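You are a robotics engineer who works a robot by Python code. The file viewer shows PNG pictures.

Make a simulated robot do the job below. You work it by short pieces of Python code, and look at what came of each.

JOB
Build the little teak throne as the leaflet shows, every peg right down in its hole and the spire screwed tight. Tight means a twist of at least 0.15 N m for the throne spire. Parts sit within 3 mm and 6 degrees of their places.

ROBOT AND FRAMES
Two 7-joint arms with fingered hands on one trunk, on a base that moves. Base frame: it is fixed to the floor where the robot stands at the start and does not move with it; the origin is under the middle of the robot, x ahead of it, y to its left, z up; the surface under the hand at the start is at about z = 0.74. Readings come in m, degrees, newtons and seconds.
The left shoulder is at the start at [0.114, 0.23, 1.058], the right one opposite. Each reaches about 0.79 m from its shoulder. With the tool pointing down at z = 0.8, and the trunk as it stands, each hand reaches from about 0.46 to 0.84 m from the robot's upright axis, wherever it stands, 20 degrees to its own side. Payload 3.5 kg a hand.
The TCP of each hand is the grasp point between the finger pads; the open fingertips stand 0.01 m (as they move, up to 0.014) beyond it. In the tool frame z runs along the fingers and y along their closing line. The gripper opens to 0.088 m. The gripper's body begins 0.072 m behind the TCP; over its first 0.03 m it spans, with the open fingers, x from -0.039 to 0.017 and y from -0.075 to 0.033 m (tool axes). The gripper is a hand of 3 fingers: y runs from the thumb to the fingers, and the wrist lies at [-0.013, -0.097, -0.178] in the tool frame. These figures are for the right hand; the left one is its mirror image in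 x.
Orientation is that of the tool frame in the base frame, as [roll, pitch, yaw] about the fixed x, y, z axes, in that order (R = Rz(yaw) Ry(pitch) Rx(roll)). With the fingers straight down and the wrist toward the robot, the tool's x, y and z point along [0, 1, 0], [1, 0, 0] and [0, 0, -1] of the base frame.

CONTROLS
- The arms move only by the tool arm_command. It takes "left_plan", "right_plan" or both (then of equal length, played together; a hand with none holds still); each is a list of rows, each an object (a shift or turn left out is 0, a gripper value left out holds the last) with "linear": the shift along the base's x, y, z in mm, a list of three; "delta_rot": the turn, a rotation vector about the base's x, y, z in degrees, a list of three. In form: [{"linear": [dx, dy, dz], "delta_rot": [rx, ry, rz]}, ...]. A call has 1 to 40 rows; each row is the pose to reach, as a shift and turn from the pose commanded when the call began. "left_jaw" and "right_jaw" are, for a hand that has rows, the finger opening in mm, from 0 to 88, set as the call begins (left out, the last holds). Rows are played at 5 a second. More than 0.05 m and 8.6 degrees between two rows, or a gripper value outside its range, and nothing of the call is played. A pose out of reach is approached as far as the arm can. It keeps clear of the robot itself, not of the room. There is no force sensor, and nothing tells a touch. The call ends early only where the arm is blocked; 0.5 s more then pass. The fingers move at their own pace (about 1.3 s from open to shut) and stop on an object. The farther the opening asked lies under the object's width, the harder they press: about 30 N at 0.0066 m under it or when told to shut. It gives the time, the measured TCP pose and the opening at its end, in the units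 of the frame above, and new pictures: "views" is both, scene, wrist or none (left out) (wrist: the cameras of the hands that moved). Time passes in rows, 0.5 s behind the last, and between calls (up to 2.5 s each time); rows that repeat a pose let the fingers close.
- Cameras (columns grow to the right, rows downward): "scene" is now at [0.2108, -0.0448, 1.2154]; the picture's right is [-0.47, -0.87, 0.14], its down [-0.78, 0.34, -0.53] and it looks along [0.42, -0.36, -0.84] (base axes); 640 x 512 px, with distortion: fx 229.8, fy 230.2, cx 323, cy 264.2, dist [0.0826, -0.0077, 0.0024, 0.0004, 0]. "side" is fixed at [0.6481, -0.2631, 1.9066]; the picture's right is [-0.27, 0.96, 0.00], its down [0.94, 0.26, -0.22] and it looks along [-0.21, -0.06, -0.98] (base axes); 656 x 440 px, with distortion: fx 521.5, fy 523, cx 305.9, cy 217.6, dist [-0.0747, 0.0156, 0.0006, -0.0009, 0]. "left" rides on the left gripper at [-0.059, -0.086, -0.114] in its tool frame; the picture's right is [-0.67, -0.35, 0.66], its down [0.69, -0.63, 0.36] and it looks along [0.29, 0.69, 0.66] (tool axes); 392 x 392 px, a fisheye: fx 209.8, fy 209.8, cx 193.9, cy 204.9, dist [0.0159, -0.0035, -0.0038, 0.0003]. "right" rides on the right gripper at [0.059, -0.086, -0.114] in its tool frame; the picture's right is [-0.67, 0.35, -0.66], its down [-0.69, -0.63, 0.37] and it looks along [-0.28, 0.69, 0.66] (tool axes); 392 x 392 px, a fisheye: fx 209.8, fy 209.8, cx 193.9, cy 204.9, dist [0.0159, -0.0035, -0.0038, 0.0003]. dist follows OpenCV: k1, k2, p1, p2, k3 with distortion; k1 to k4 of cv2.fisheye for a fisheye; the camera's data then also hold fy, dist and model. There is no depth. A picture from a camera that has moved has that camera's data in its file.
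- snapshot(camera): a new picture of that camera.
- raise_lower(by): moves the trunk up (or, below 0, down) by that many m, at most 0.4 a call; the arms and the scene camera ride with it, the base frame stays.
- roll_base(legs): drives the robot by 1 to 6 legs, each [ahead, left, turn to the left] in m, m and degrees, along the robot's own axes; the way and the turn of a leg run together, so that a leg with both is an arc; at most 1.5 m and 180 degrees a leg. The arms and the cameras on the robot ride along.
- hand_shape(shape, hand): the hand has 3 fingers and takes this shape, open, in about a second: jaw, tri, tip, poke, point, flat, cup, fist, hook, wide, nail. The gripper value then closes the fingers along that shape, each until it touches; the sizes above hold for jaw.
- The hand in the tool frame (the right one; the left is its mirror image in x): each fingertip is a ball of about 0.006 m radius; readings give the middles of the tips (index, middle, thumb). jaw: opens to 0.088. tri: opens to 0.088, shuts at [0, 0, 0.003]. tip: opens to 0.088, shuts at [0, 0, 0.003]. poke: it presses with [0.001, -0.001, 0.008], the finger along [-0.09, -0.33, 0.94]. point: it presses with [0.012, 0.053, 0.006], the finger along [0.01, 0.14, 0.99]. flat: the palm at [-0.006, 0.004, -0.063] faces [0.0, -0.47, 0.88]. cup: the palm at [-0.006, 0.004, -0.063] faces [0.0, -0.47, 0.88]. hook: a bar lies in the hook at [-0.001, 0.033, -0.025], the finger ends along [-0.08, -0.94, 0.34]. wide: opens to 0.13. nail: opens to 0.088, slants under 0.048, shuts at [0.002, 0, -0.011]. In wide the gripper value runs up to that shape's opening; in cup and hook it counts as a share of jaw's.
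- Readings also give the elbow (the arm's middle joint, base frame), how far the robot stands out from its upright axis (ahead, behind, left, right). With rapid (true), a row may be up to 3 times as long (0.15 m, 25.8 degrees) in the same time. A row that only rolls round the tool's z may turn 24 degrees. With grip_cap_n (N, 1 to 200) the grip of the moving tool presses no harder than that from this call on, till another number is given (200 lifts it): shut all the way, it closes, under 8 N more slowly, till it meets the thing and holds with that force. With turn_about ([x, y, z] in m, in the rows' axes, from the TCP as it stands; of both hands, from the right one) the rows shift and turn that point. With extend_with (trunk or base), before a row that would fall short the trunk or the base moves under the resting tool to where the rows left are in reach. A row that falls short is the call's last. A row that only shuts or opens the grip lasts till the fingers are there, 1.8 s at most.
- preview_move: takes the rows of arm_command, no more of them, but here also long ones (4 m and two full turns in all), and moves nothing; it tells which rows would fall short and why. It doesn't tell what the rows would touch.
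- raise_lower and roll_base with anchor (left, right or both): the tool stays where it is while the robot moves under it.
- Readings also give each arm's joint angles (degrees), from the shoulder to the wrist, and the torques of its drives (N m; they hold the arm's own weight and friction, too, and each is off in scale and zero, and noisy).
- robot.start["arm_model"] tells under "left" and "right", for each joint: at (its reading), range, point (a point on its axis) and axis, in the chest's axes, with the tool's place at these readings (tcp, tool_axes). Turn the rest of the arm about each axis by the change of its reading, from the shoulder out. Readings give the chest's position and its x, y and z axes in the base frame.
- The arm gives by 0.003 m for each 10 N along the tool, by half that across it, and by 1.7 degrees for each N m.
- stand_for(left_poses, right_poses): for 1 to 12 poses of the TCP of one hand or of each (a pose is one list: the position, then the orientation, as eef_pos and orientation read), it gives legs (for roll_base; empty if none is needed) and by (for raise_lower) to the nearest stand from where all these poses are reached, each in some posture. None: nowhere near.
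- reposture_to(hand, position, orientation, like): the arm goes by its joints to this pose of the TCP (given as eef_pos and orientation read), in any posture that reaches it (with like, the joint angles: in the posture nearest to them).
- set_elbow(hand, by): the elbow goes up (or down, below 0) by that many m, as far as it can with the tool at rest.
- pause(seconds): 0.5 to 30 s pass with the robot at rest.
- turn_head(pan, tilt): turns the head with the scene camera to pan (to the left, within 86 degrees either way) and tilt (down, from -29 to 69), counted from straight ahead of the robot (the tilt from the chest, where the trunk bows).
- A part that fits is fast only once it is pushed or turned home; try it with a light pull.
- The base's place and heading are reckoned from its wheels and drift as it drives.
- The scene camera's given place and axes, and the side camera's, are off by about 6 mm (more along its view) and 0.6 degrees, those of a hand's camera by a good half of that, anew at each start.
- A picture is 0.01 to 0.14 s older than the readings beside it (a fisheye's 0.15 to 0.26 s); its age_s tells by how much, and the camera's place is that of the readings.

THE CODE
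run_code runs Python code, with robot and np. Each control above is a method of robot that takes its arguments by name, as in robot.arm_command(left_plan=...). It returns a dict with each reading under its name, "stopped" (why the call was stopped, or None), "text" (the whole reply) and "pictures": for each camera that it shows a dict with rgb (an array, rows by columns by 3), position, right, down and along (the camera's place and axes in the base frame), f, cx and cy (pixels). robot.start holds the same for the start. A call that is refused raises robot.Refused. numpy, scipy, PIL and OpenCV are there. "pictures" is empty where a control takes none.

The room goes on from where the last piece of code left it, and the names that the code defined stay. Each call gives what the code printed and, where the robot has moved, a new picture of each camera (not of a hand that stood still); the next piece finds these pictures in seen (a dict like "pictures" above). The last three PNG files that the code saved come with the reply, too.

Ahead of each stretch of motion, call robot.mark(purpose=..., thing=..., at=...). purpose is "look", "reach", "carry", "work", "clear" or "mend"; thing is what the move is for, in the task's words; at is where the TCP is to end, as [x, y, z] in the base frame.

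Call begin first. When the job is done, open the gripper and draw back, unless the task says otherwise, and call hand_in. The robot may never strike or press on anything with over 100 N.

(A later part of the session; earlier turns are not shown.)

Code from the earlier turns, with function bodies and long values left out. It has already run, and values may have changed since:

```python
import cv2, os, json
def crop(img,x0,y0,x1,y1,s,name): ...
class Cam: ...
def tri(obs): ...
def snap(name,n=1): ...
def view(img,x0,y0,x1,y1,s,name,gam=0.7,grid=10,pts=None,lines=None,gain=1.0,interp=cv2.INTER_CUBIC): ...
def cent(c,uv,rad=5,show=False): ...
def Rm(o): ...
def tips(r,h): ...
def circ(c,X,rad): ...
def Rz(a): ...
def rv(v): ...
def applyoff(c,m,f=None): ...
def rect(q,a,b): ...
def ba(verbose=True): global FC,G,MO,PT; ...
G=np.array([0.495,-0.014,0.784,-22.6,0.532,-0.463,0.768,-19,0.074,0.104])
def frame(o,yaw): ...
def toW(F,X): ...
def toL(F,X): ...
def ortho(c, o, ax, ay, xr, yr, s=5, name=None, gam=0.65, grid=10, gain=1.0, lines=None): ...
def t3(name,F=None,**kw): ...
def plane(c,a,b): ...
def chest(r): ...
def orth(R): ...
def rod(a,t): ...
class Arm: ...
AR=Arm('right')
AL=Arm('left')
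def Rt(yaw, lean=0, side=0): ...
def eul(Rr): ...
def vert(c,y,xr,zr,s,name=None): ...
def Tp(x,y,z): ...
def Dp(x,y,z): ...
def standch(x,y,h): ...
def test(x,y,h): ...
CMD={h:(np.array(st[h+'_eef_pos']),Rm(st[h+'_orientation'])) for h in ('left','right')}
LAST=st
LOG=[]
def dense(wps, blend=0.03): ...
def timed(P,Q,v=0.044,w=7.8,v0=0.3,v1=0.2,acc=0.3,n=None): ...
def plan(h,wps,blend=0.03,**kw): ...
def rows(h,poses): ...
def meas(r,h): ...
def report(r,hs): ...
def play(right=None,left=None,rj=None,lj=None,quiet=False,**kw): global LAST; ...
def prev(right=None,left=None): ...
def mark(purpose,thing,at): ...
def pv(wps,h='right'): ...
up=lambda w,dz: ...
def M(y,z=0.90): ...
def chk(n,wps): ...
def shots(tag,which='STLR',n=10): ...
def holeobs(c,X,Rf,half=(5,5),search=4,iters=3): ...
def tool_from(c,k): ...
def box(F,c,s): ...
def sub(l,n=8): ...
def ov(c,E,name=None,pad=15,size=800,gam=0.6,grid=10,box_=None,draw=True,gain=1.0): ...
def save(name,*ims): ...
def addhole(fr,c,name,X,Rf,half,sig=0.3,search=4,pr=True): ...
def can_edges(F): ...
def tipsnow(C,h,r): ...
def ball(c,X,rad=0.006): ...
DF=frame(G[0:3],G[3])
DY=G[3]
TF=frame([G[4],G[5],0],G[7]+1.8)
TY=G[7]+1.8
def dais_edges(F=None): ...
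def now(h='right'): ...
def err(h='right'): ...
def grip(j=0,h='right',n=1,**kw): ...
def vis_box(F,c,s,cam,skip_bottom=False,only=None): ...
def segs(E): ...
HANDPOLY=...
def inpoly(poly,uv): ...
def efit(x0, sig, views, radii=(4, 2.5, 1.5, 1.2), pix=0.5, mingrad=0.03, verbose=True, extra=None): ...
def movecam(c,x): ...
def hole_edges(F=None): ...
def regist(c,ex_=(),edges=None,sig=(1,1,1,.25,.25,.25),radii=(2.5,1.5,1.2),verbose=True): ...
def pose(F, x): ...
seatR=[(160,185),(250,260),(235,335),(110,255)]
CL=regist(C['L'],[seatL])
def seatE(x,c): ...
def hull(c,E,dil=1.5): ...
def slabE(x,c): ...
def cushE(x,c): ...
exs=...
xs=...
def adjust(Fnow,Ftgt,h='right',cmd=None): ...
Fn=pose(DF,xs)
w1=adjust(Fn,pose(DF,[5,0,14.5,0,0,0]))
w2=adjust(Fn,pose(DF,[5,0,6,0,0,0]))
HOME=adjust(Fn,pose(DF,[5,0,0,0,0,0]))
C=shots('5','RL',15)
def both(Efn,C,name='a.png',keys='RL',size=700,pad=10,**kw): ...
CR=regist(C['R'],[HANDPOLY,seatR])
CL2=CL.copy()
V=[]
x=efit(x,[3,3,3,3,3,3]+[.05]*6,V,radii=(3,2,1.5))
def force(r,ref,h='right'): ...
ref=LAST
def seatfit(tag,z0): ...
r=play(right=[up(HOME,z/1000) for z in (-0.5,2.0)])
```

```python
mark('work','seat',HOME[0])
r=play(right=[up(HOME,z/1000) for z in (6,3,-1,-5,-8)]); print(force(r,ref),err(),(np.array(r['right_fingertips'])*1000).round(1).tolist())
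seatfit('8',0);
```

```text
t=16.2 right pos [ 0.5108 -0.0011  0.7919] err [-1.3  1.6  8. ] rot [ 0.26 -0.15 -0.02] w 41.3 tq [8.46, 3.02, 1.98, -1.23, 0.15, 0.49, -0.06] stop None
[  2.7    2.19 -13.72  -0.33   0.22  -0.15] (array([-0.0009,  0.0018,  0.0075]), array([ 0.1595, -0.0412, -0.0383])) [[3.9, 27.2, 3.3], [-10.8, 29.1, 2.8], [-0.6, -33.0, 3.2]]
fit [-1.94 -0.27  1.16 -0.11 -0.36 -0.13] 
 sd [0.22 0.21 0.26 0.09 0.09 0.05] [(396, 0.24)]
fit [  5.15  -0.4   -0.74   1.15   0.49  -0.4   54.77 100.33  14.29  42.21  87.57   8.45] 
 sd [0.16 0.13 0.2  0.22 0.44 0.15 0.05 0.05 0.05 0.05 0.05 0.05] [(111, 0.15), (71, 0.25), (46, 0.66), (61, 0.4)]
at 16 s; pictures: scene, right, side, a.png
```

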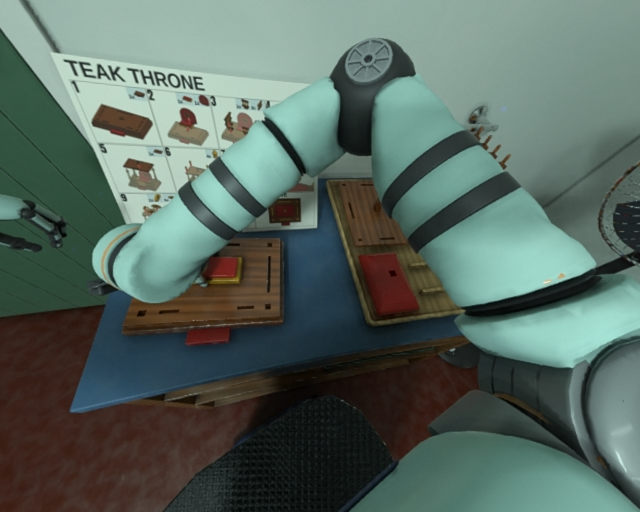

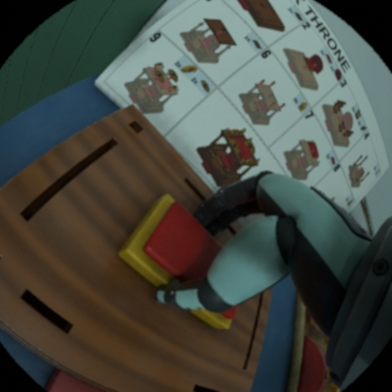

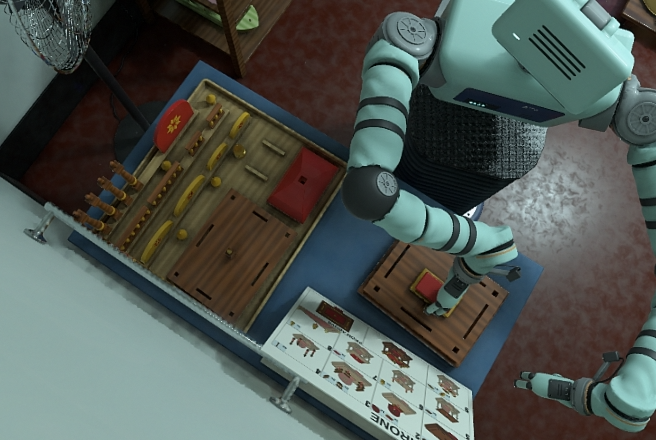

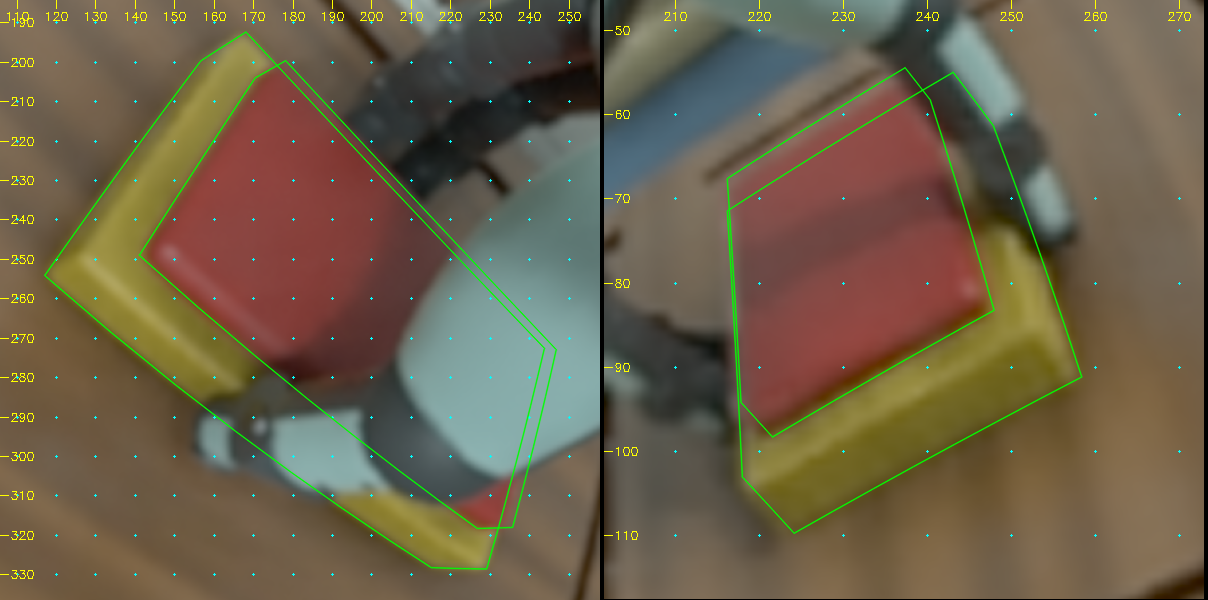

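```python
mark('work','seat',up(HOME,.0015)[0])
r=play(right=[up(HOME,z/1000) for z in (-3,1.5)]); print(force(r,ref),err(),(np.array(r['right_fingertips'])*1000).round(1).tolist())
seatfit('9',0); os.remove('a.png')
```

```text
t=17.1 right pos [ 0.5113 -0.002   0.7964] err [-0.8  0.7  3. ] rot [ 0.25  0.07 -0.12] w 41.4 tq [13.93, 4.34, 5.2, -1.48, -0.46, -0.43, -0.02] stop None
[-0.43  1.82  0.32 -0.41  0.11 -0.2 ] (array([-0.0014,  0.0006,  0.0018]), array([ 0.1793, -0.0696, -0.1474])) [[3.9, 27.2, 3.3], [-10.8, 29.1, 2.8], [-0.6, -33.0, 3.2]]
fit [-1.15  0.76 -0.35 -0.15 -0.11 -0.09] 
 sd [0.22 0.22 0.25 0.1  0.09 0.05] [(395, 0.24)]
fit [  4.41  -0.21   0.94   2.17   0.77   0.    54.75 100.31  14.29  42.2   87.58   8.45] 
 sd [0.16 0.14 0.2  0.22 0.41 0.15 0.05 0.05 0.05 0.05 0.05 0.05] [(107, 0.35), (75, 0.22), (45, 0.47), (60, 0.54)]
at 17 s; pictures: scene, right, side
```

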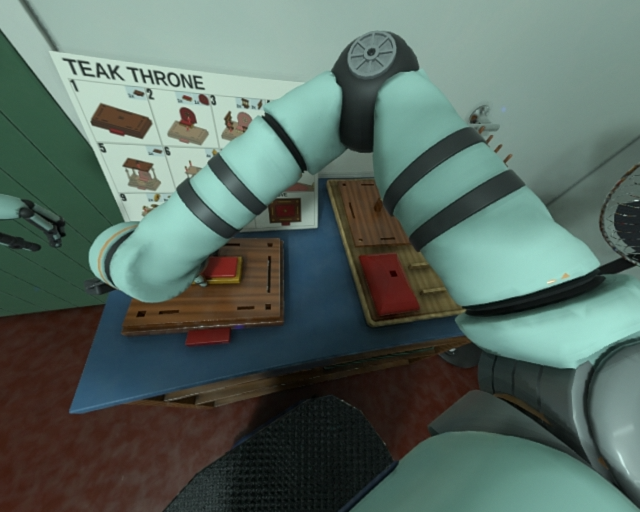

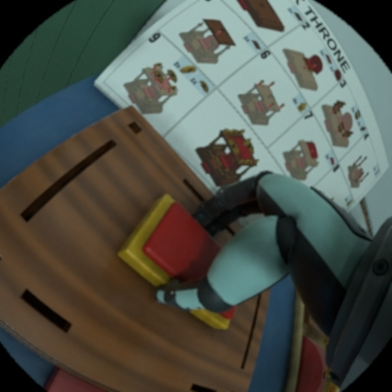

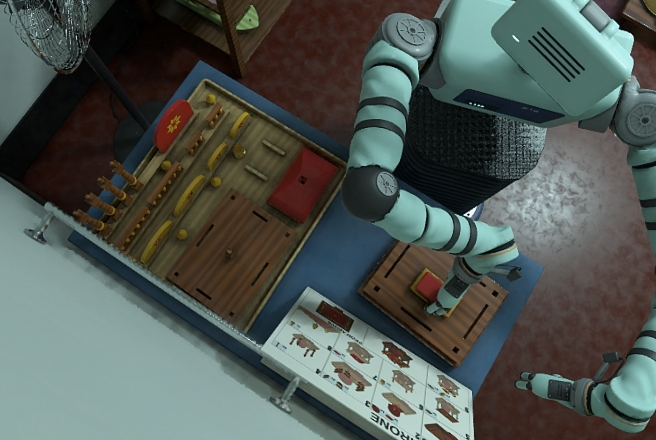

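```python
mark('work','seat',HOME[0])
r=play(right=[up(HOME,z/1000) for z in (-1,-3)])
def go(wps,j=None,hold=0,blend=0.03,h='right',check=True,**kw):
    pr=[CMD[h]]*hold+plan(h,wps,blend,**kw)
    if check:
        t=robot.preview_move(**{h+'_plan':rows(h,pr[:40])})['text'].split('\n')[0]
        if not t.startswith('every'): print('PREVIEW',t); raise RuntimeError('not in reach')
    assert len(pr)<=40,len(pr)
    return play(**{h:pr,h[0]+'j':j})
w=(up(HOME,0.05)[0],Rt(DY)); mark('clear','seat',w[0])
go([w],j=68,hold=2)
BK=(Tp(-168,-269,851),Rt(TY-90))
mark('reach','backrest',up(BK,.03)[0])
go([(np.array([0.49,-0.20,0.90]),Rt(-45)),(np.array([0.45,-0.45,0.94]),Rt(-90)),up(BK,.075),up(BK,.035)],j=32,blend=[.1,.1,.03])
print(LAST['right_joint angles'])
C=shots('10','STLR',15)
def plateE(F,w,h0,h1,t,c,n=14):
    # upright plate: length along F x, thickness along F y; straight sides to h0, elliptic top to h1
    a=np.linspace(0,np.pi,n+1); pr=np.r_[[[w/2,0]],np.c_[w/2*np.cos(a),h0+(h1-h0)*np.sin(a)],[[-w/2,0]]]
    cl=toL(F,c.p)*1000; sg=np.sign(cl[1]); E=[]
    for i in range(len(pr)-1):
        p,q=pr[i],pr[i+1]; nrm=np.array([q[1]-p[1],p[0]-q[0]]); vis=(cl[[0,2]]-(p+q)/2)@nrm>0
        for s_ in ([sg,-sg] if vis else [sg]): E.append(toW(F,np.array([[p[0],s_*t/2,p[1]],[q[0],s_*t/2,q[1]]])/1000))
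    E.append(toW(F,np.array([[w/2,sg*t/2,0],[-w/2,sg*t/2,0]])/1000))
    return E
x=[-166,-269,764,0,0,0]
save('a.png',*[ov(C[k],plateE(pose(TF,x),120,55,103,8,C[k]),size=750,pad=10,gain=1.3) for k in 'RS'])
```

```text
t=17.8 right pos [ 0.5103 -0.0023  0.7923] err [-1.8  0.4  3.4] rot [ 0.21 -0.02 -0.12] w 41.4 tq [12.05, 5.02, 3.6, -1.38, -0.2, -0.33, -0.08] stop None
t=20.3 right pos [ 0.5106 -0.0025  0.8437] err [-1.5  0.2  1.8] rot [-0.28  0.12  0.02] w 66.5 tq [13.72, 4.06, 5.24, -1.7, -0.35, -0.22, 0.0] stop None
t=25.5 right pos [ 0.2929 -0.664   0.8885] err [-2.6  1.1  2.5] rot [ 0.03  0.1  -0.24] w 32.3 tq [0.56, -4.25, 6.2, -0.58, -0.42, -0.2, -0.01] stop None
[126.6, 137.7, -115.4, 109.5, 98.3, -118.6, 142.2]
at 26 s; pictures: scene, right, side, a.png
```

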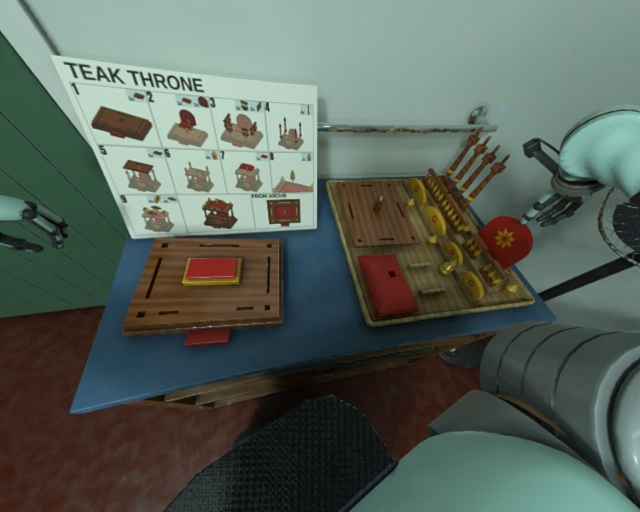

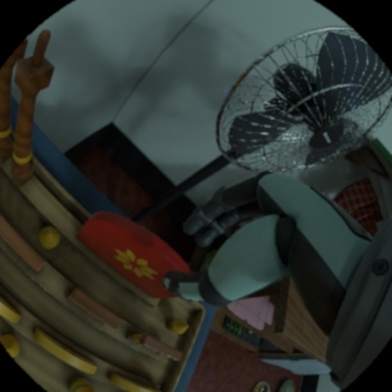

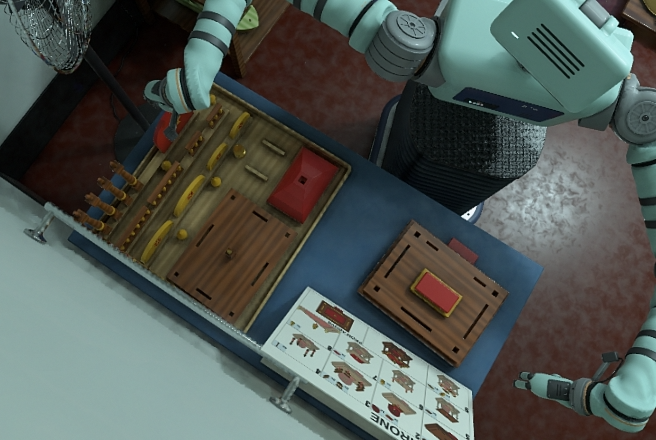

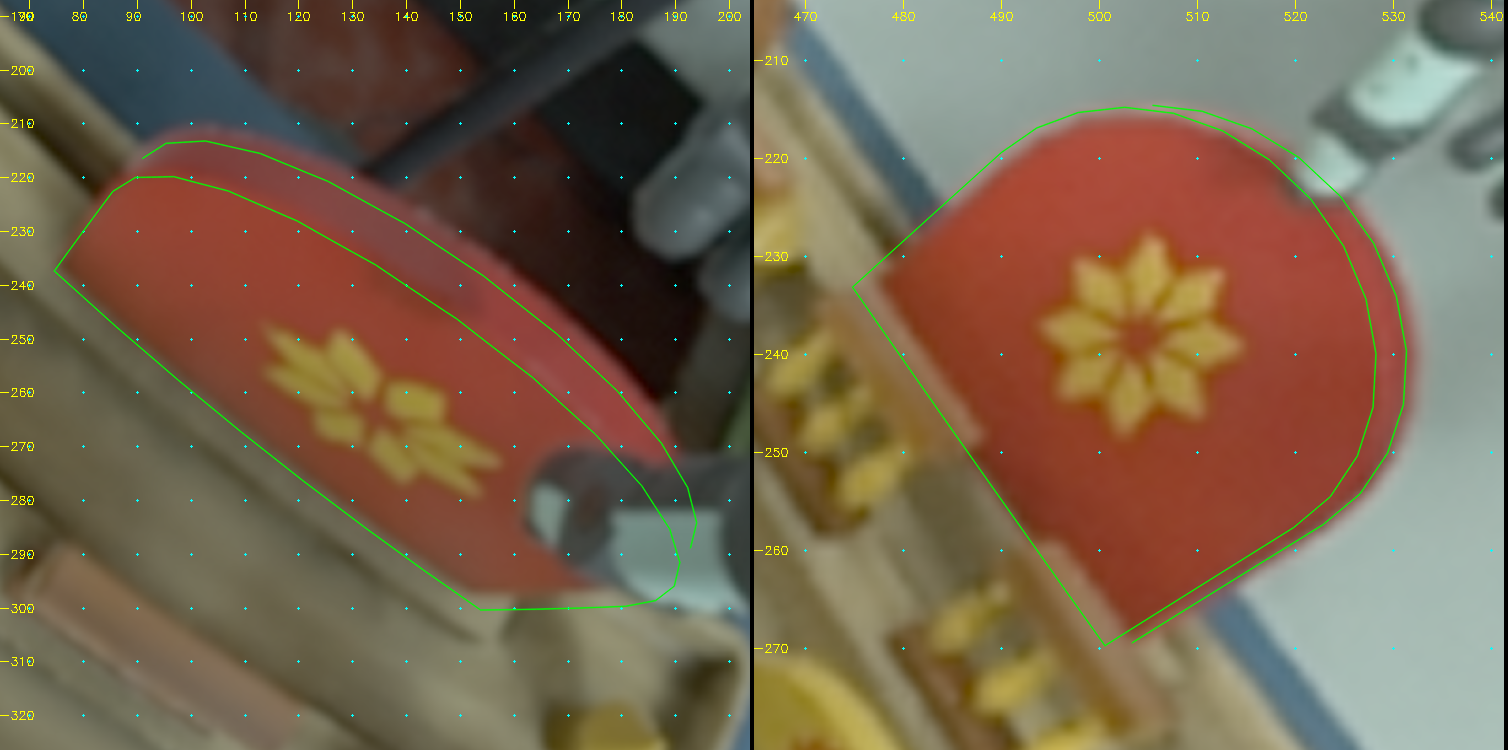

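```python
CF=frame(G[4:7],G[7])
def can_edges(F):
    rc=lambda x,y,a,b: box(F,(x,y,0),(a,b,0))[0]
    return [rc(x,y,8,8) for x in (-105,105) for y in (-75,75)]+[rc(0,75,60,5),rc(0,-75,60,5),rc(105,0,5,40),rc(-105,0,5,40)]
def dh(): return [e for i,e in enumerate(hole_edges()) if i!=4]
CS=regist(C['S'],[],edges=dh()+can_edges(CF)); CT0=FC['T0']; CR=C['R']
def bkE(x,c): return plateE(pose(TF,x),x[6],x[7],x[8],x[9],c)
x=np.array([-166,-272,764,0,0,0,120,52,102,8.])
xb=efit(x,[3,3,1.5,1,.5,1.5,3,5,3,1],[(lambda x:(CR,bkE(x,CR)),[[(160,268),(220,268),(220,310),(160,300)]]),(lambda x:(CS,bkE(x,CS)),[[(515,210),(530,210),(530,228),(515,228)],[(470,230),(480,229),(505,268),(495,272)]]),(lambda x:(CT0,bkE(x,CT0)),[]),(lambda x:(FC['R0'],bkE(x,FC['R0'])),[])])
save('a.png',*[ov(c,bkE(xb,c),size=520,pad=8,gain=1.3) for c in (CR,CS,CT0)])
print(toL(TF,now()[0])*1000,err())
```

```text
fit [-1.02  0.25  0.18  0.   -0.06  0.02] 
 sd [0.63 0.61 0.58 0.05 0.08 0.04] [(315, 0.15)]
fit [-165.75 -268.51  761.34    3.68   -0.05   -0.77  122.55   59.28  107.79    0.13] 
 sd [0.28 0.41 0.87 0.37 0.32 0.2  0.34 0.97 1.08 0.11] [(174, 0.16), (65, 0.35), (93, 0.3), (58, 0.31)]
[-172.0694 -269.4305  886.008 ] (array([-0.004 ,  0.0008,  0.    ]), array([ 0.0583,  0.1212, -0.1102]))
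at 26 s; pictures: a.png
```

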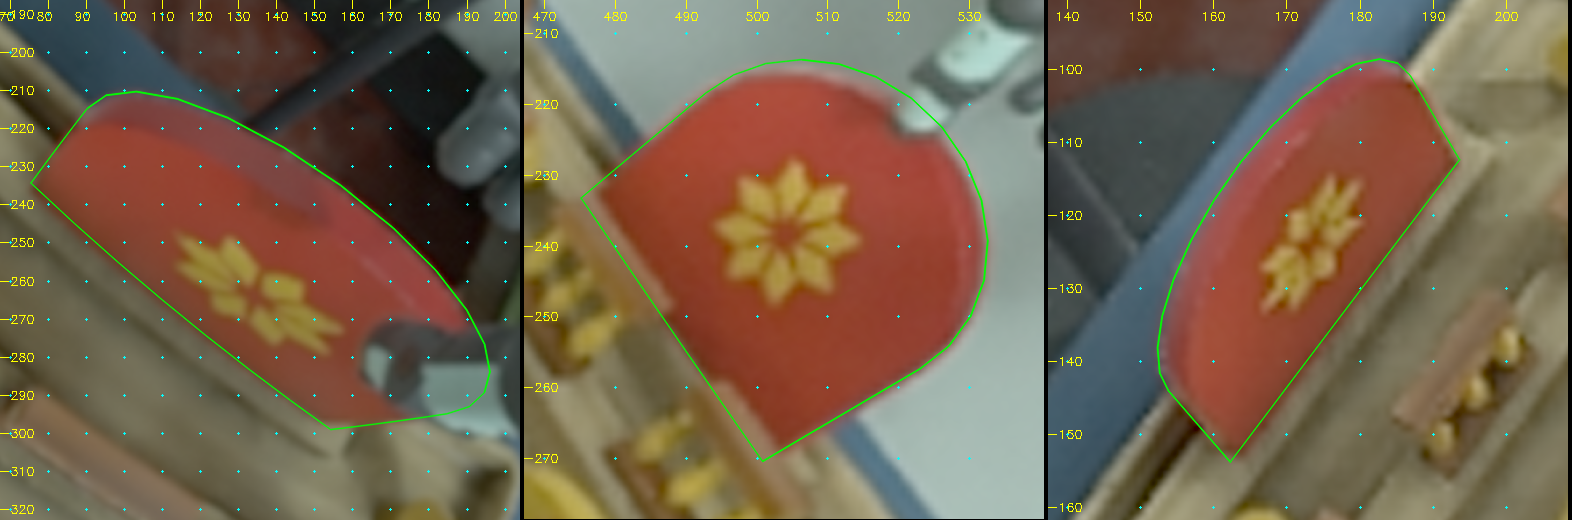

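```python
def hullidx(c,V):
    d=(V-c.p); m=d.mean(0); m/=np.linalg.norm(m); a=np.cross(m,[.31,.47,.83]); a/=np.linalg.norm(a); b=np.cross(m,a)
    q=np.c_[d@a,d@b]/(d@m)[:,None]; h=cv2.convexHull((q*1000).astype(np.float32),returnPoints=False).ravel(); return h
def world(build,x):
    F,pcs=build(x); return [toW(F,np.asarray(p)/1000) for p in pcs]
def sil(c,W): return [V[np.r_[h,h[0]]] for V in W for h in [hullidx(c,V)]]
def silfit(x0,sig,build,views,radii=(3.5,2.5,1.5,1.2),skip=(),dil=1.2,verbose=True,**kw):
    x=np.array(x0,float); x00=x.copy(); sig=np.array(sig,float)
    for k,rad in enumerate(radii):
        W=world(build,x); V=[]; cache={}
        def Wx(x):
            key=x.tobytes()
            if key not in cache: cache.clear(); cache[key]=world(build,x)
            return cache[key]
        for c,ex_ in views:
            H=[hullidx(c,w) for w in W]; hs=[hull(c,[w[np.r_[h,h[0]]]],dil) for w,h in zip(W,H)]
            for i,h in enumerate(H):
                if i in skip: continue
                V.append((lambda x,c=c,i=i,h=h:(c,[Wx(x)[i][np.r_[h,h[0]]]]),list(ex_)+[hs[j] for j in range(len(W)) if j!=i]))
        x=efit(x,sig*1e3,V,radii=(rad,),verbose=False,extra=lambda x:(x-x00)/sig,**kw)
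    silfit.pts=efit.pts
    if verbose: print('fit',x.round(2))
    return x
def vbox(c,s,ch=0):
    c=np.array(c,float); s=np.array(s,float)/2; sg=np.array([[a,b,d] for a in(-1,1) for b in(-1,1) for d in(-1,1)])
    if not ch: return c+sg*s
    return np.vstack([c+sg*(s-ch*(1-np.eye(3)[k])) for k in range(3)])
def vplate(w,h0,h1,t,n=20):
    a=np.linspace(0,np.pi,n+1); pr=np.r_[[[w/2,0]],np.c_[w/2*np.cos(a),h0+(h1-h0)*np.sin(a)],[[-w/2,0]]]
    return np.array([[p[0],s*t/2,p[1]] for p in pr for s in(-1,1)])
def vrev(prof,n=20):
    a=np.linspace(0,2*np.pi,n,endpoint=False); return np.array([[r*np.cos(t),r*np.sin(t),z] for r,z in prof for t in a])
def show(build,x,cs,name='a.png',size=None,pad=8,gain=1.3,extra=(),**kw):
    W=world(build,x); size=size or min(800,1560//len(cs)); ims=[]
    for c in cs:
        E=sil(c,W); a=np.vstack([c.proj(e) for e in E]); lo=a.min(0)-pad; hi=a.max(0)+pad; m=(lo+hi)/2; h=(hi-lo).max()/2
        ims.append(ov(c,E+[(e,(0,255,255)) for e in extra],size=size,gain=gain,box_=(m[0]-h,m[1]-h,m[0]+h,m[1]+h),**kw))
    save(name,*ims)
bld=lambda x:(pose(TF,x),[vplate(x[6],x[7],x[8],x[9])])
xb=silfit([-166,-271,764,0,0,0,120,52,102,10.],[3,3,1.,1,.3,1.,3,5,3,1],bld,[(CR,[[(160,268),(220,268),(220,310),(160,300)]]),(CS,[[(515,210),(530,210),(530,228),(515,228)],[(470,230),(480,229),(505,268),(495,272)]]),(CT0,[]),(FC['R0'],[])])
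show(bld,xb,[CR,CS,CT0])
```

```text
fit [-165.43 -271.    764.11    0.25    0.25   -0.02  120.02   53.83  103.81    9.14]
at 26 s; pictures: a.png
```

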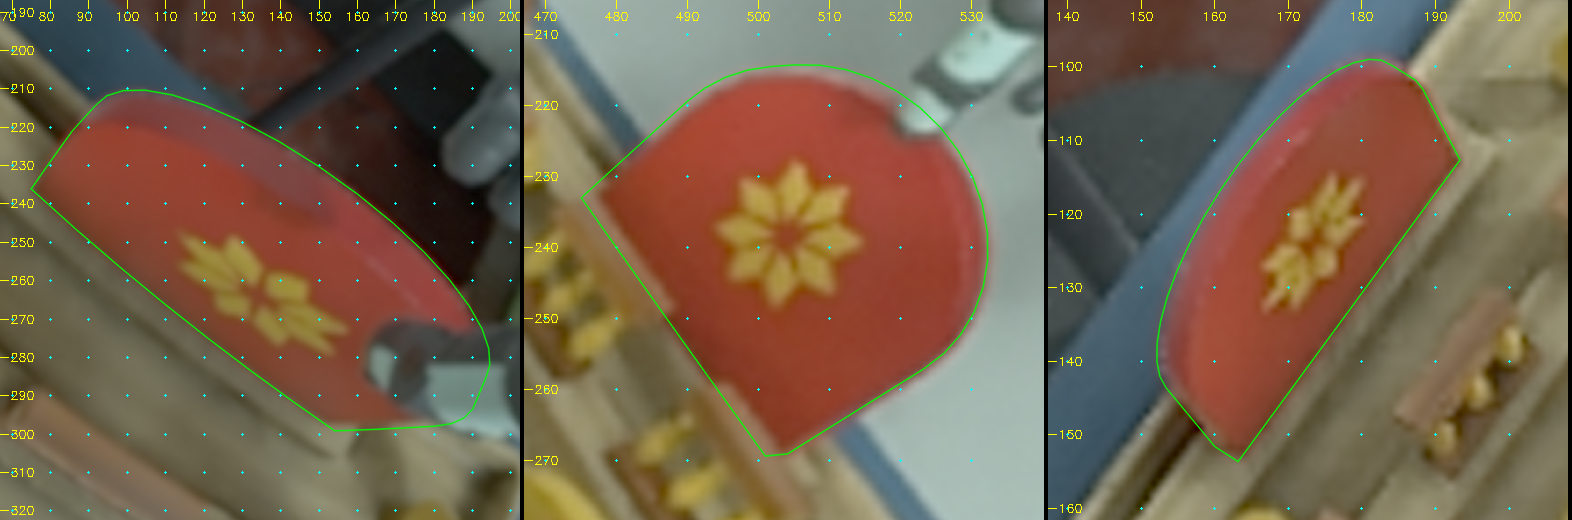

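```python
def offs(h='right'):
    # local offset between reached and commanded position (mean of the two readings)
    return 0.5*(now(h)[0]+meas(LAST,h)[0])-CMD[h][0]
def reach_to(X,Rr,thing,v=0.018,j=None):
    o=offs(); g=(np.array(X)-o,Rr); mark('reach',thing,X); return play(right=plan('right',[g],v=v),rj=j)
reach_to(Tp(-164.5,-271.5,851),Rt(TY-90),'backrest')
print(toL(TF,now()[0])*1000)
grip(0)
C=shots('11','RS',15)
CR=C['R']; x=xb.copy()
HP2=np.array([(176,232),(190,208),(215,188),(262,168),(330,190),(392,205),(392,392),(335,392),(325,345),(290,283),(238,310),(195,300),(168,285),(165,262),(178,250)])
x=silfit(x,[3,3,3,2,2,2,.05,.05,.05,.05],bld,[(CR,[HP2]),(C['S'],[[(510,210),(540,210),(540,245),(510,240)],[(470,230),(480,229),(505,268),(495,272)]])])
show(bld,x,[CR,C['S']])
def inhand(F,C):
    p,Rr=tool_from(C['R'].nom,'R'); return (Rr.T@(F[0]-p),Rr.T@F[1])
IH=inhand(pose(TF,x),C); print(IH[0]*1000,IH[1])
```

```text
t=27.0 right pos [ 0.3006 -0.6683  0.853 ] err [-0.8  1.2  3.3] rot [ 0.03  0.1  -0.14] w 32.3 tq [1.22, -2.48, 6.04, -0.44, -0.45, -0.2, 0.0] stop None
[-161.1803 -270.4663  852.2152]
t=28.9 right pos [ 0.3015 -0.6678  0.851 ] err [0.1 1.7 1.3] rot [-0.06  0.13 -0.24] w 3.5 tq [1.09, -3.77, 6.38, -0.47, -0.33, -0.04, 0.01] stop None
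tips [[5.9, 6.1, 3.5], [-5.1, 7.3, 2.5], [-0.1, -9.3, 2.1]]
fit [-163.94 -272.78  758.74   -0.71    0.13    1.03  120.02   53.83  103.8     9.14]
[-1.1453  3.0037 92.0194] [[ 0.9998 -0.0215 -0.0007]
 [-0.0215 -0.9997 -0.0137]
 [-0.0004  0.0137 -0.9999]]
at 29 s; pictures: scene, right, side, a.png
```

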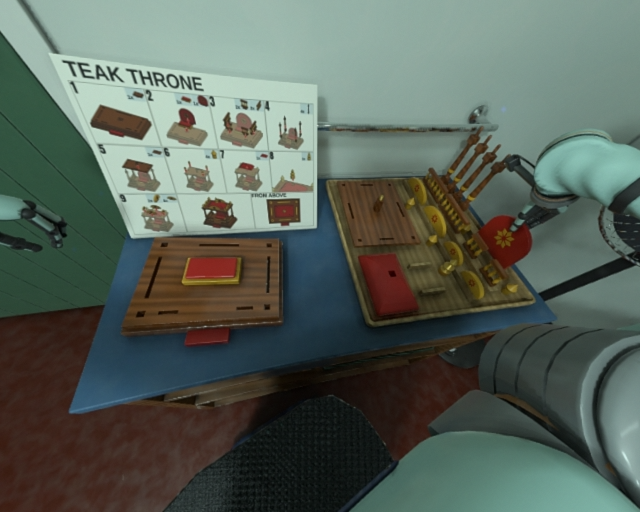

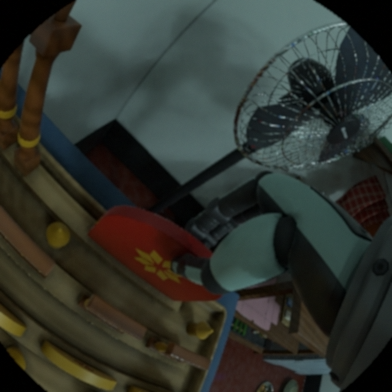

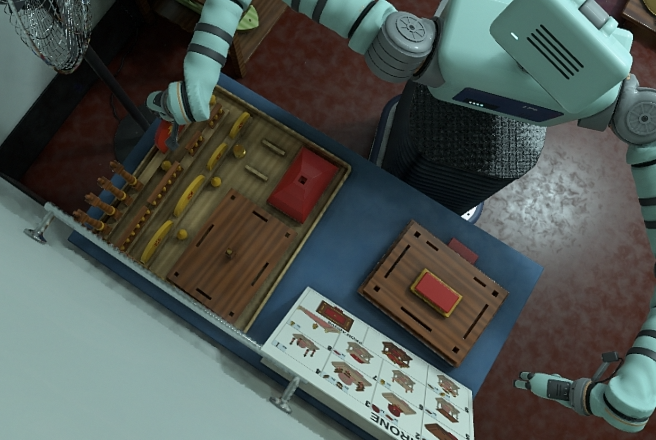

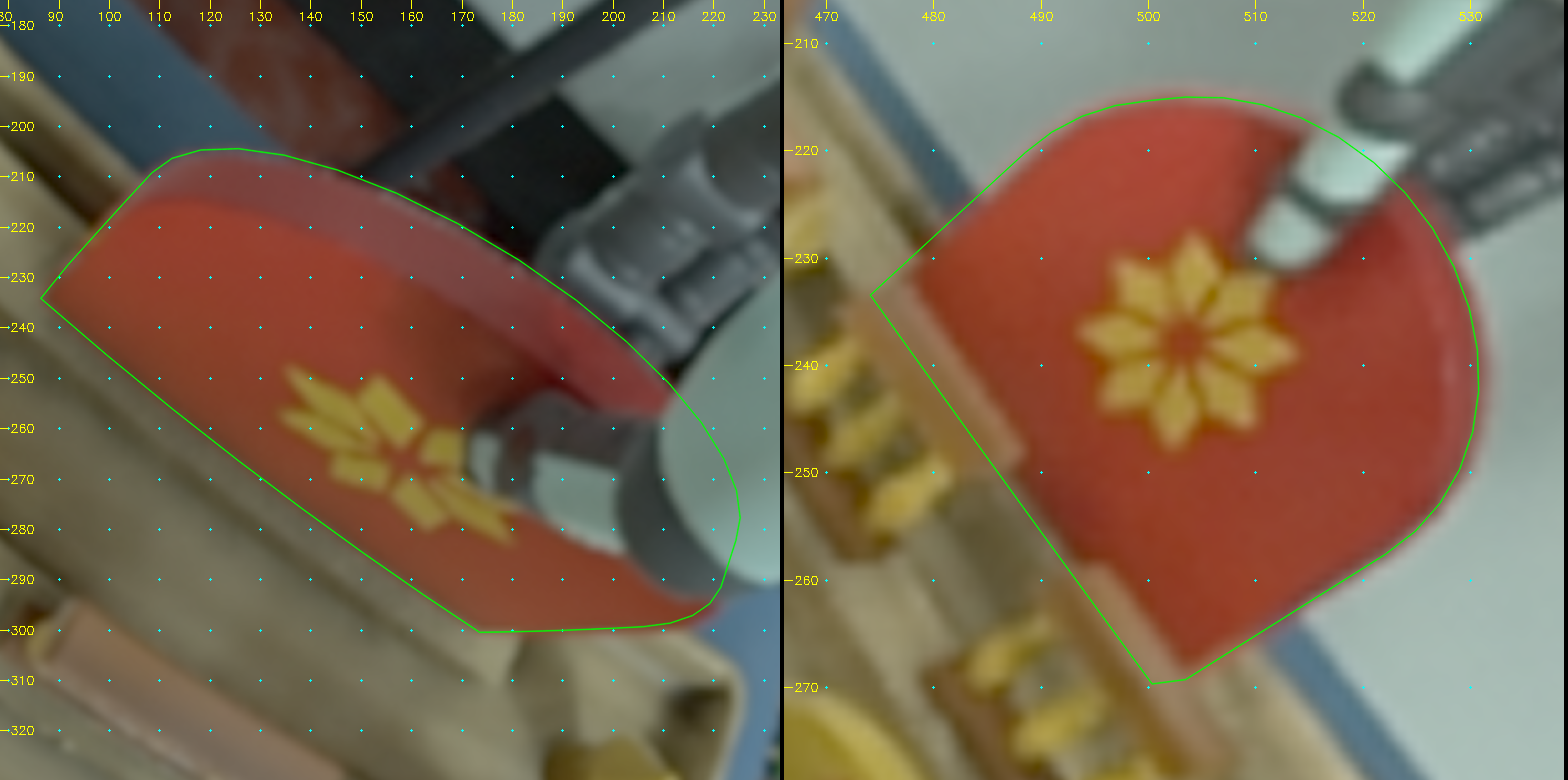

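```python
O0=np.array([-1,1,1.5])*1e-3
tgt=(Dp(76.5,3,106)-O0,Rt(DY)); c0=CMD['right']
mark('carry','backrest',tgt[0])
go([up(c0,.02)],v=0.012) if False else None
wps=[up(c0,0.10),(np.array([0.45,-0.45,0.965]),Rt(-85)),(np.array([0.51,-0.22,0.955]),Rt(-45)),up(tgt,0.045),tgt]
pr=[up(c0,.004),up(c0,.014)]
CMD_=CMD['right']; CMD['right']=pr[-1]; pr+=plan('right',wps,blend=[0.04,0.1,0.1,0.03],v0=0.6,v1=0.1); CMD['right']=CMD_
print(len(pr)); pv(pr); r=play(right=pr); print(r['right_joint angles'],(np.array(r['right_fingertips'])*1000).round(1).tolist())
C=shots('12','STLR',20)
bldD=lambda x:(pose(DF,x),[vplate(120,53.8,103.8,9.5)@Rz(90).T,vbox((0,0,-x[6]/2),(x[7],x[8],x[6]))])
x=[75,0,18,0,0,0,11,4.5,78]
show(bldD,x,[C['R'],C['L']],extra=hole_edges(),pad=14); show(bldD,x,[C['S'],C['T']],'b.png',extra=hole_edges(),size=600)
```

```text
24
every row is in reach
t=34.8 right pos [ 0.5687 -0.0384  0.8891] err [-2.3  0.3  4.1] rot [0.13 0.05 0.12] w 3.0 tq [14.19, 4.48, 6.39, -0.71, -0.55, -0.23, -0.01] stop None
[108.0, 40.5, -77.8, 101.8, 101.7, -119.3, 146.7] [[5.9, 6.1, 3.5], [-8.9, 6.7, 3.3], [2.6, -10.6, 1.9]]
at 35 s; pictures: scene, right, side, a.png, b.png
```

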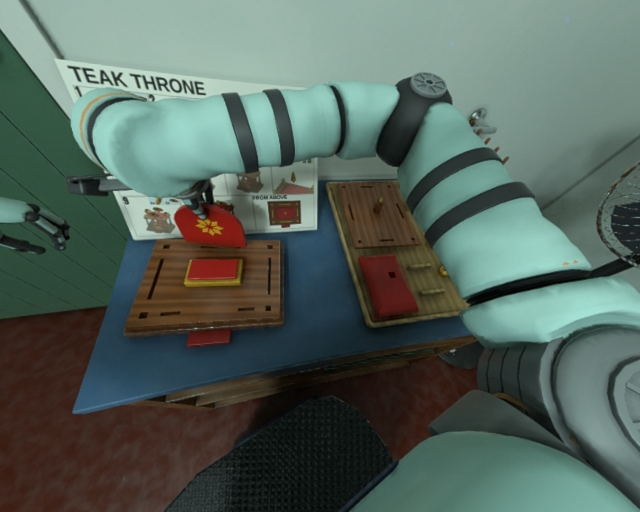

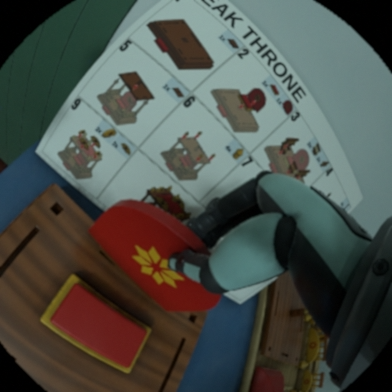

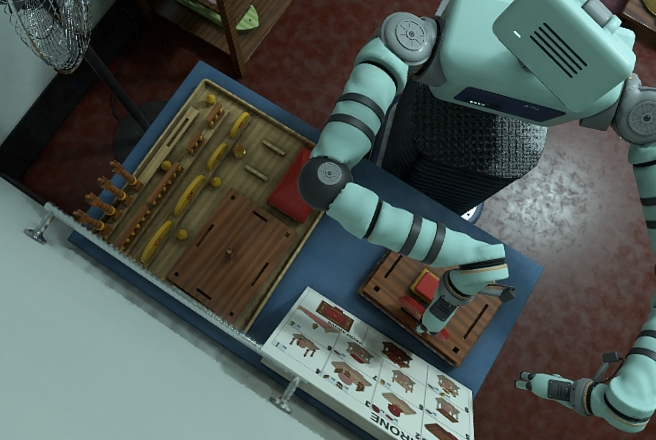

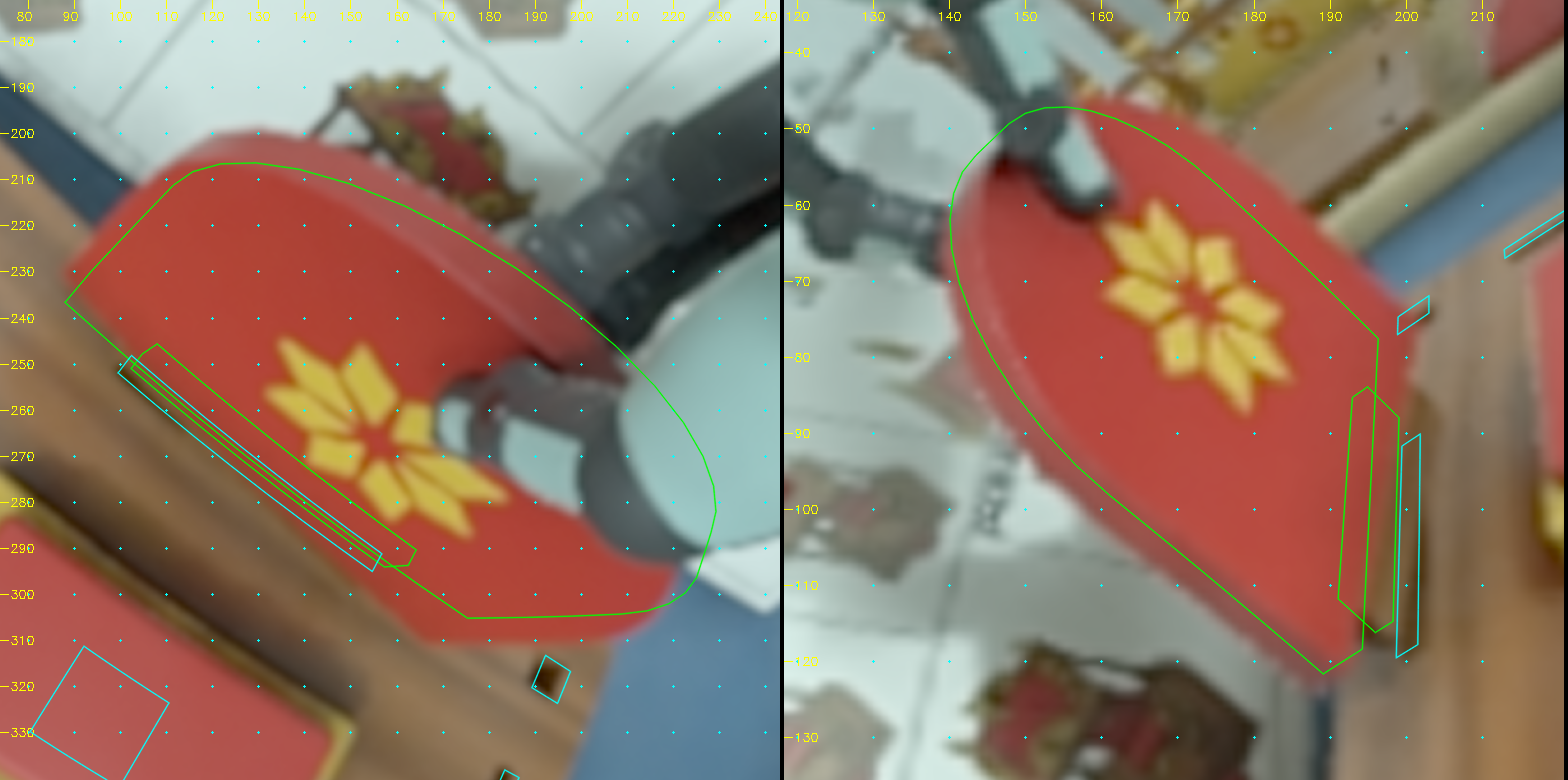

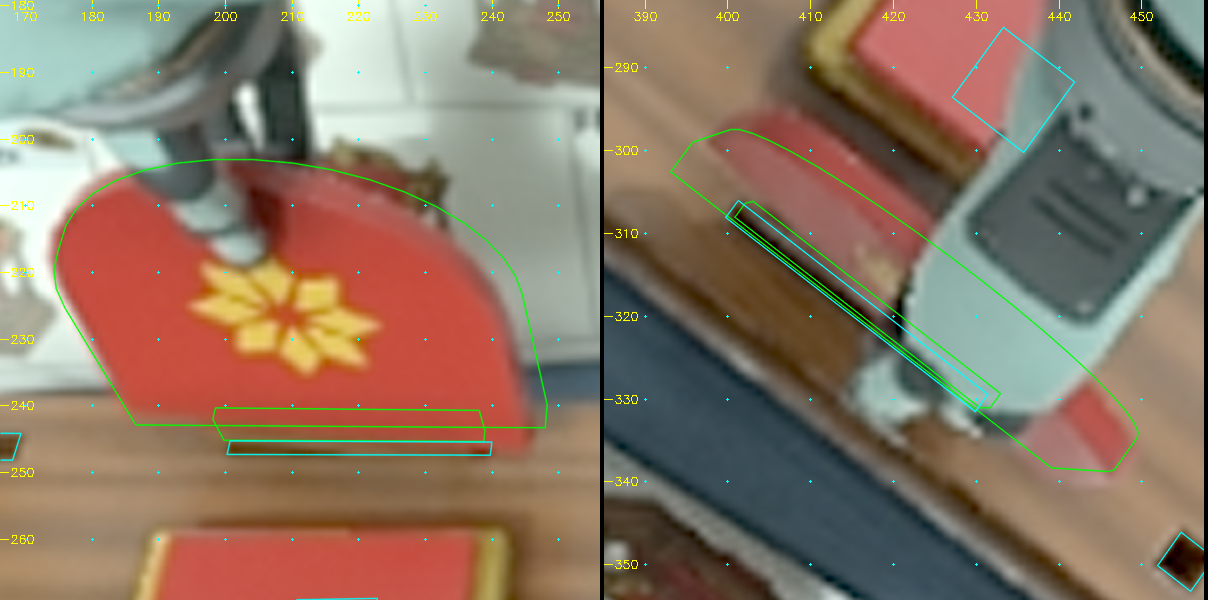

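```python
W0=world(bldD,[72,0,18,0,0,-6,11,4.5,78])
CR=regist(C['R'],[HP2,hull(C['R'],[W0[0]],8)],edges=dh()); CL=regist(C['L'],[hull(C['L'],[W0[0]],6),hull(C['L'],[toW(DF,vbox((5,0,11),(56,100,22))/1000)],2)],edges=dh())
CS=regist(C['S'],[hull(C['S'],[W0[0]],4)],edges=dh()+can_edges(CF)); CT=CT0.copy(); CT.img=C['T'].img
bldD=lambda x:(pose(DF,x),[vplate(120,53.8,103.8,x[6])@Rz(90).T])
exs=[(CR,[HP2+[-2,-3]]),(CL,[[(135,30),(160,30),(165,62),(135,72)]]),(CS,[[(183,190),(216,190),(216,208),(183,210)]]),(CT,[[(424,300),(460,300),(455,320),(436,335),(412,335)]])]
x=silfit([72,0,19,0,1,-6,9.5],[5,5,5,5,5,8,1],bldD,exs,radii=(8,5,3,2,1.5,1.2))
show(bldD,x,[CR,CL],extra=dh(),pad=12); show(bldD,x,[CS,CT],'b.png',extra=dh(),size=500)
```

```text
fit [-0.2   0.6   1.74 -0.09  0.07 -0.15] 
 sd [0.72 0.67 0.43 0.16 0.16 0.11] [(163, 0.25)]
fit [ 0.18  0.41  1.24 -0.16  0.1   0.01] 
 sd [0.58 0.36 0.58 0.1  0.1  0.09] [(185, 0.23)]
fit [-0.96  0.17  0.26  0.02 -0.05  0.02] 
 sd [0.65 0.62 0.59 0.05 0.08 0.04] [(266, 0.15)]
fit [70.52  3.64 19.39  0.26  2.62 -6.85  9.59]
at 35 s; pictures: a.png, b.png
```

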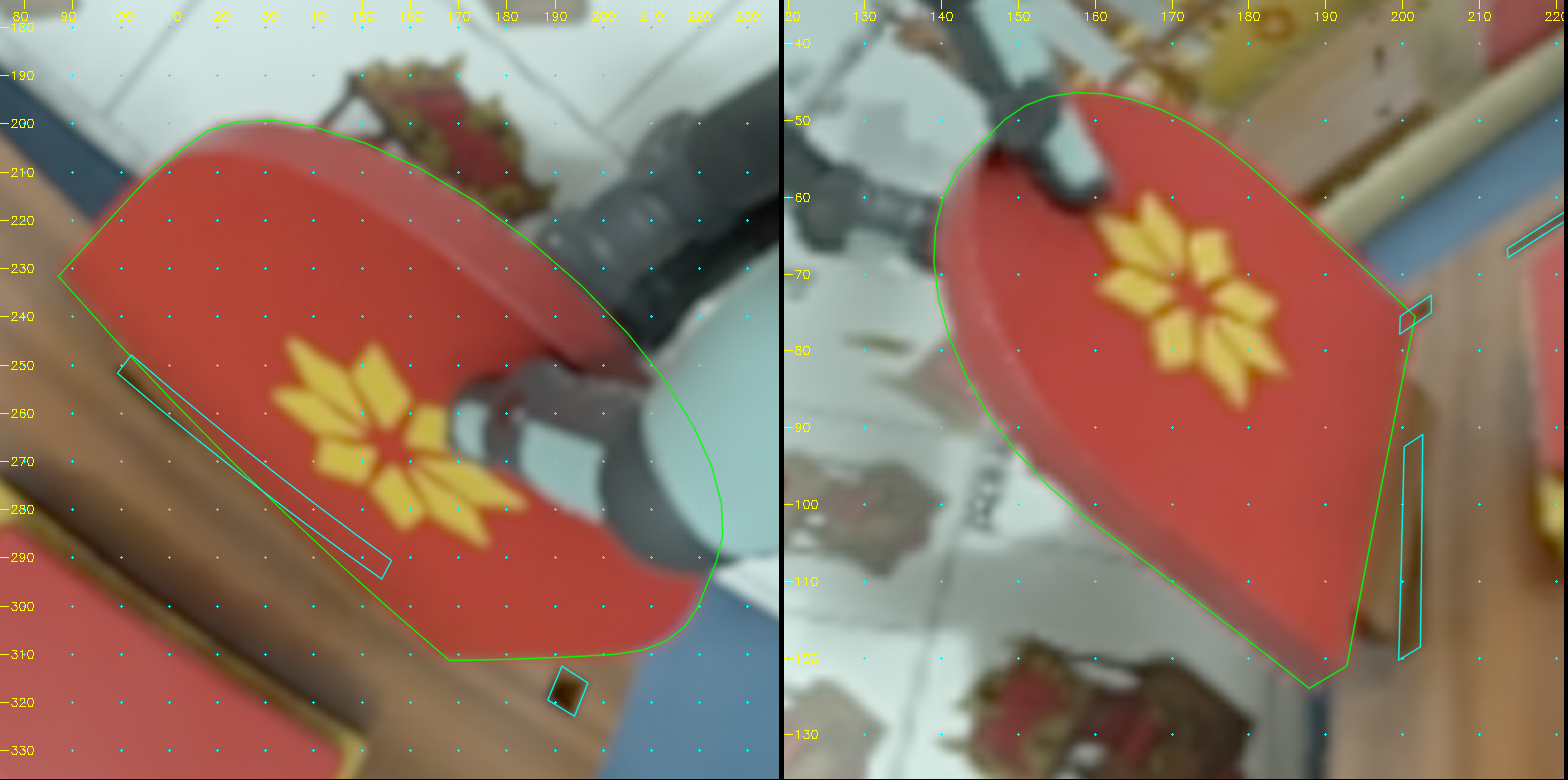

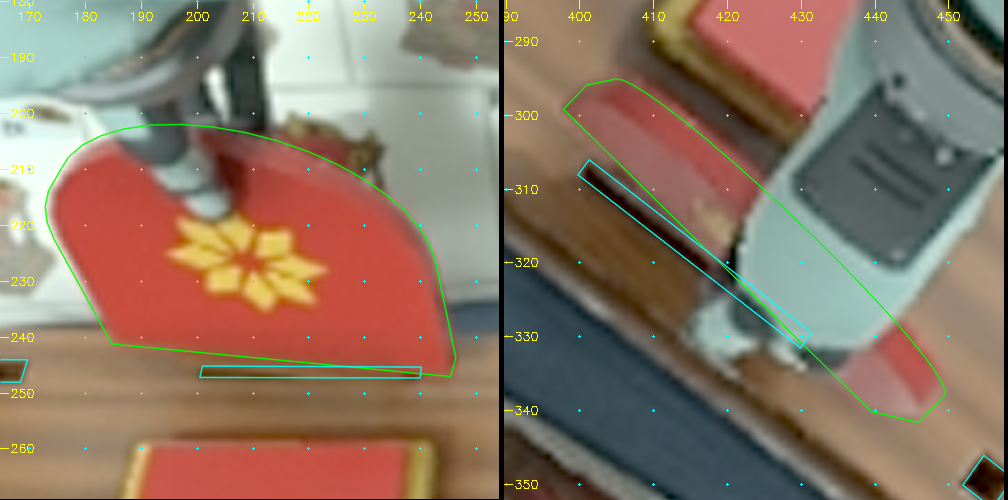

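```python
Fn=pose(DF,x); w=adjust(Fn,pose(DF,[75,0,15,0,0,0])); mark('carry','backrest',w[0])
r=play(right=plan('right',[w],v=0.006,w=4,v1=0.1)); print((np.array(r['right_fingertips'])*1000).round(1).tolist())
SEATH=toW(DF,vbox((5,0,11),(56,100,22))/1000)
def cams_on_dais(tag,W,keys='RLST',exR=(),verbose=False,n=15,extra_occ=(),dil=4):
    C=shots(tag,keys,n); out={}
    for k in keys:
        c=C[k]; occ=[hull(c,[w_],dil) for w_ in list(W)+OCC+list(extra_occ)]
        if k=='R': cc=regist(c,occ+[HP2]+list(exR),edges=REG(k),verbose=verbose)
        elif k=='T': cc=CT0.copy(); cc.img=c.img
        else: cc=regist(c,occ,edges=REG(k),verbose=verbose)
        out[k]=cc; REGD[k+tag]=(c.nom,cc)
    return out
REGD={}; OCC=[SEATH]
def REG(k): return dh()+(can_edges(CF) if k=='S' else [])
def bkfit(tag,z):
    x0=[75,0,z,0,0,0,9.6]; D=cams_on_dais(tag,world(bldD,x0)); dz=(19-z)
    exs=[(D['R'],[HP2+[-2,-3]]),(D['L'],[[(135,30),(165,30),(175,72),(135,85)]]),(D['S'],[[(183,190),(220,190),(220,216),(183,216)]]),(D['T'],[[(424,300),(460,300),(455,320),(436,338),(412,338)]])]
    x=silfit(x0,[3,3,3,3,3,3,.1],bldD,exs,radii=(4,2.5,1.5,1.2)); return x,D
x,D=bkfit('13',15)
tab=sil(D['L'],[toW(pose(DF,x),vbox((0,0,-5.5),(4.5,78,11))/1000)])
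a=ov(D['L'],tab+[(e,(0,255,255)) for e in dh()],box_=(175,70,235,130),size=700,gain=1.3); b=ov(D['L'],[],box_=(175,70,235,130),size=700,gain=1.3); save('a.png',a,b)
show(bldD,x,[D['R'],D['S'],D['T']],'b.png',extra=dh())
```

```text
t=36.4 right pos [ 0.5702 -0.0399  0.8844] err [-0.4  1.4  3.5] rot [ 0.04  0.1  -0.02] w 3.0 tq [14.28, 3.77, 6.34, -0.58, -0.54, -0.25, 0.04] stop None
[[5.9, 6.1, 3.5], [-8.9, 6.7, 3.3], [2.6, -10.6, 1.9]]
fit [76.33  0.27 14.74  0.78  0.14  0.65  9.6 ]
at 36 s; pictures: scene, right, side, a.png, b.png
```

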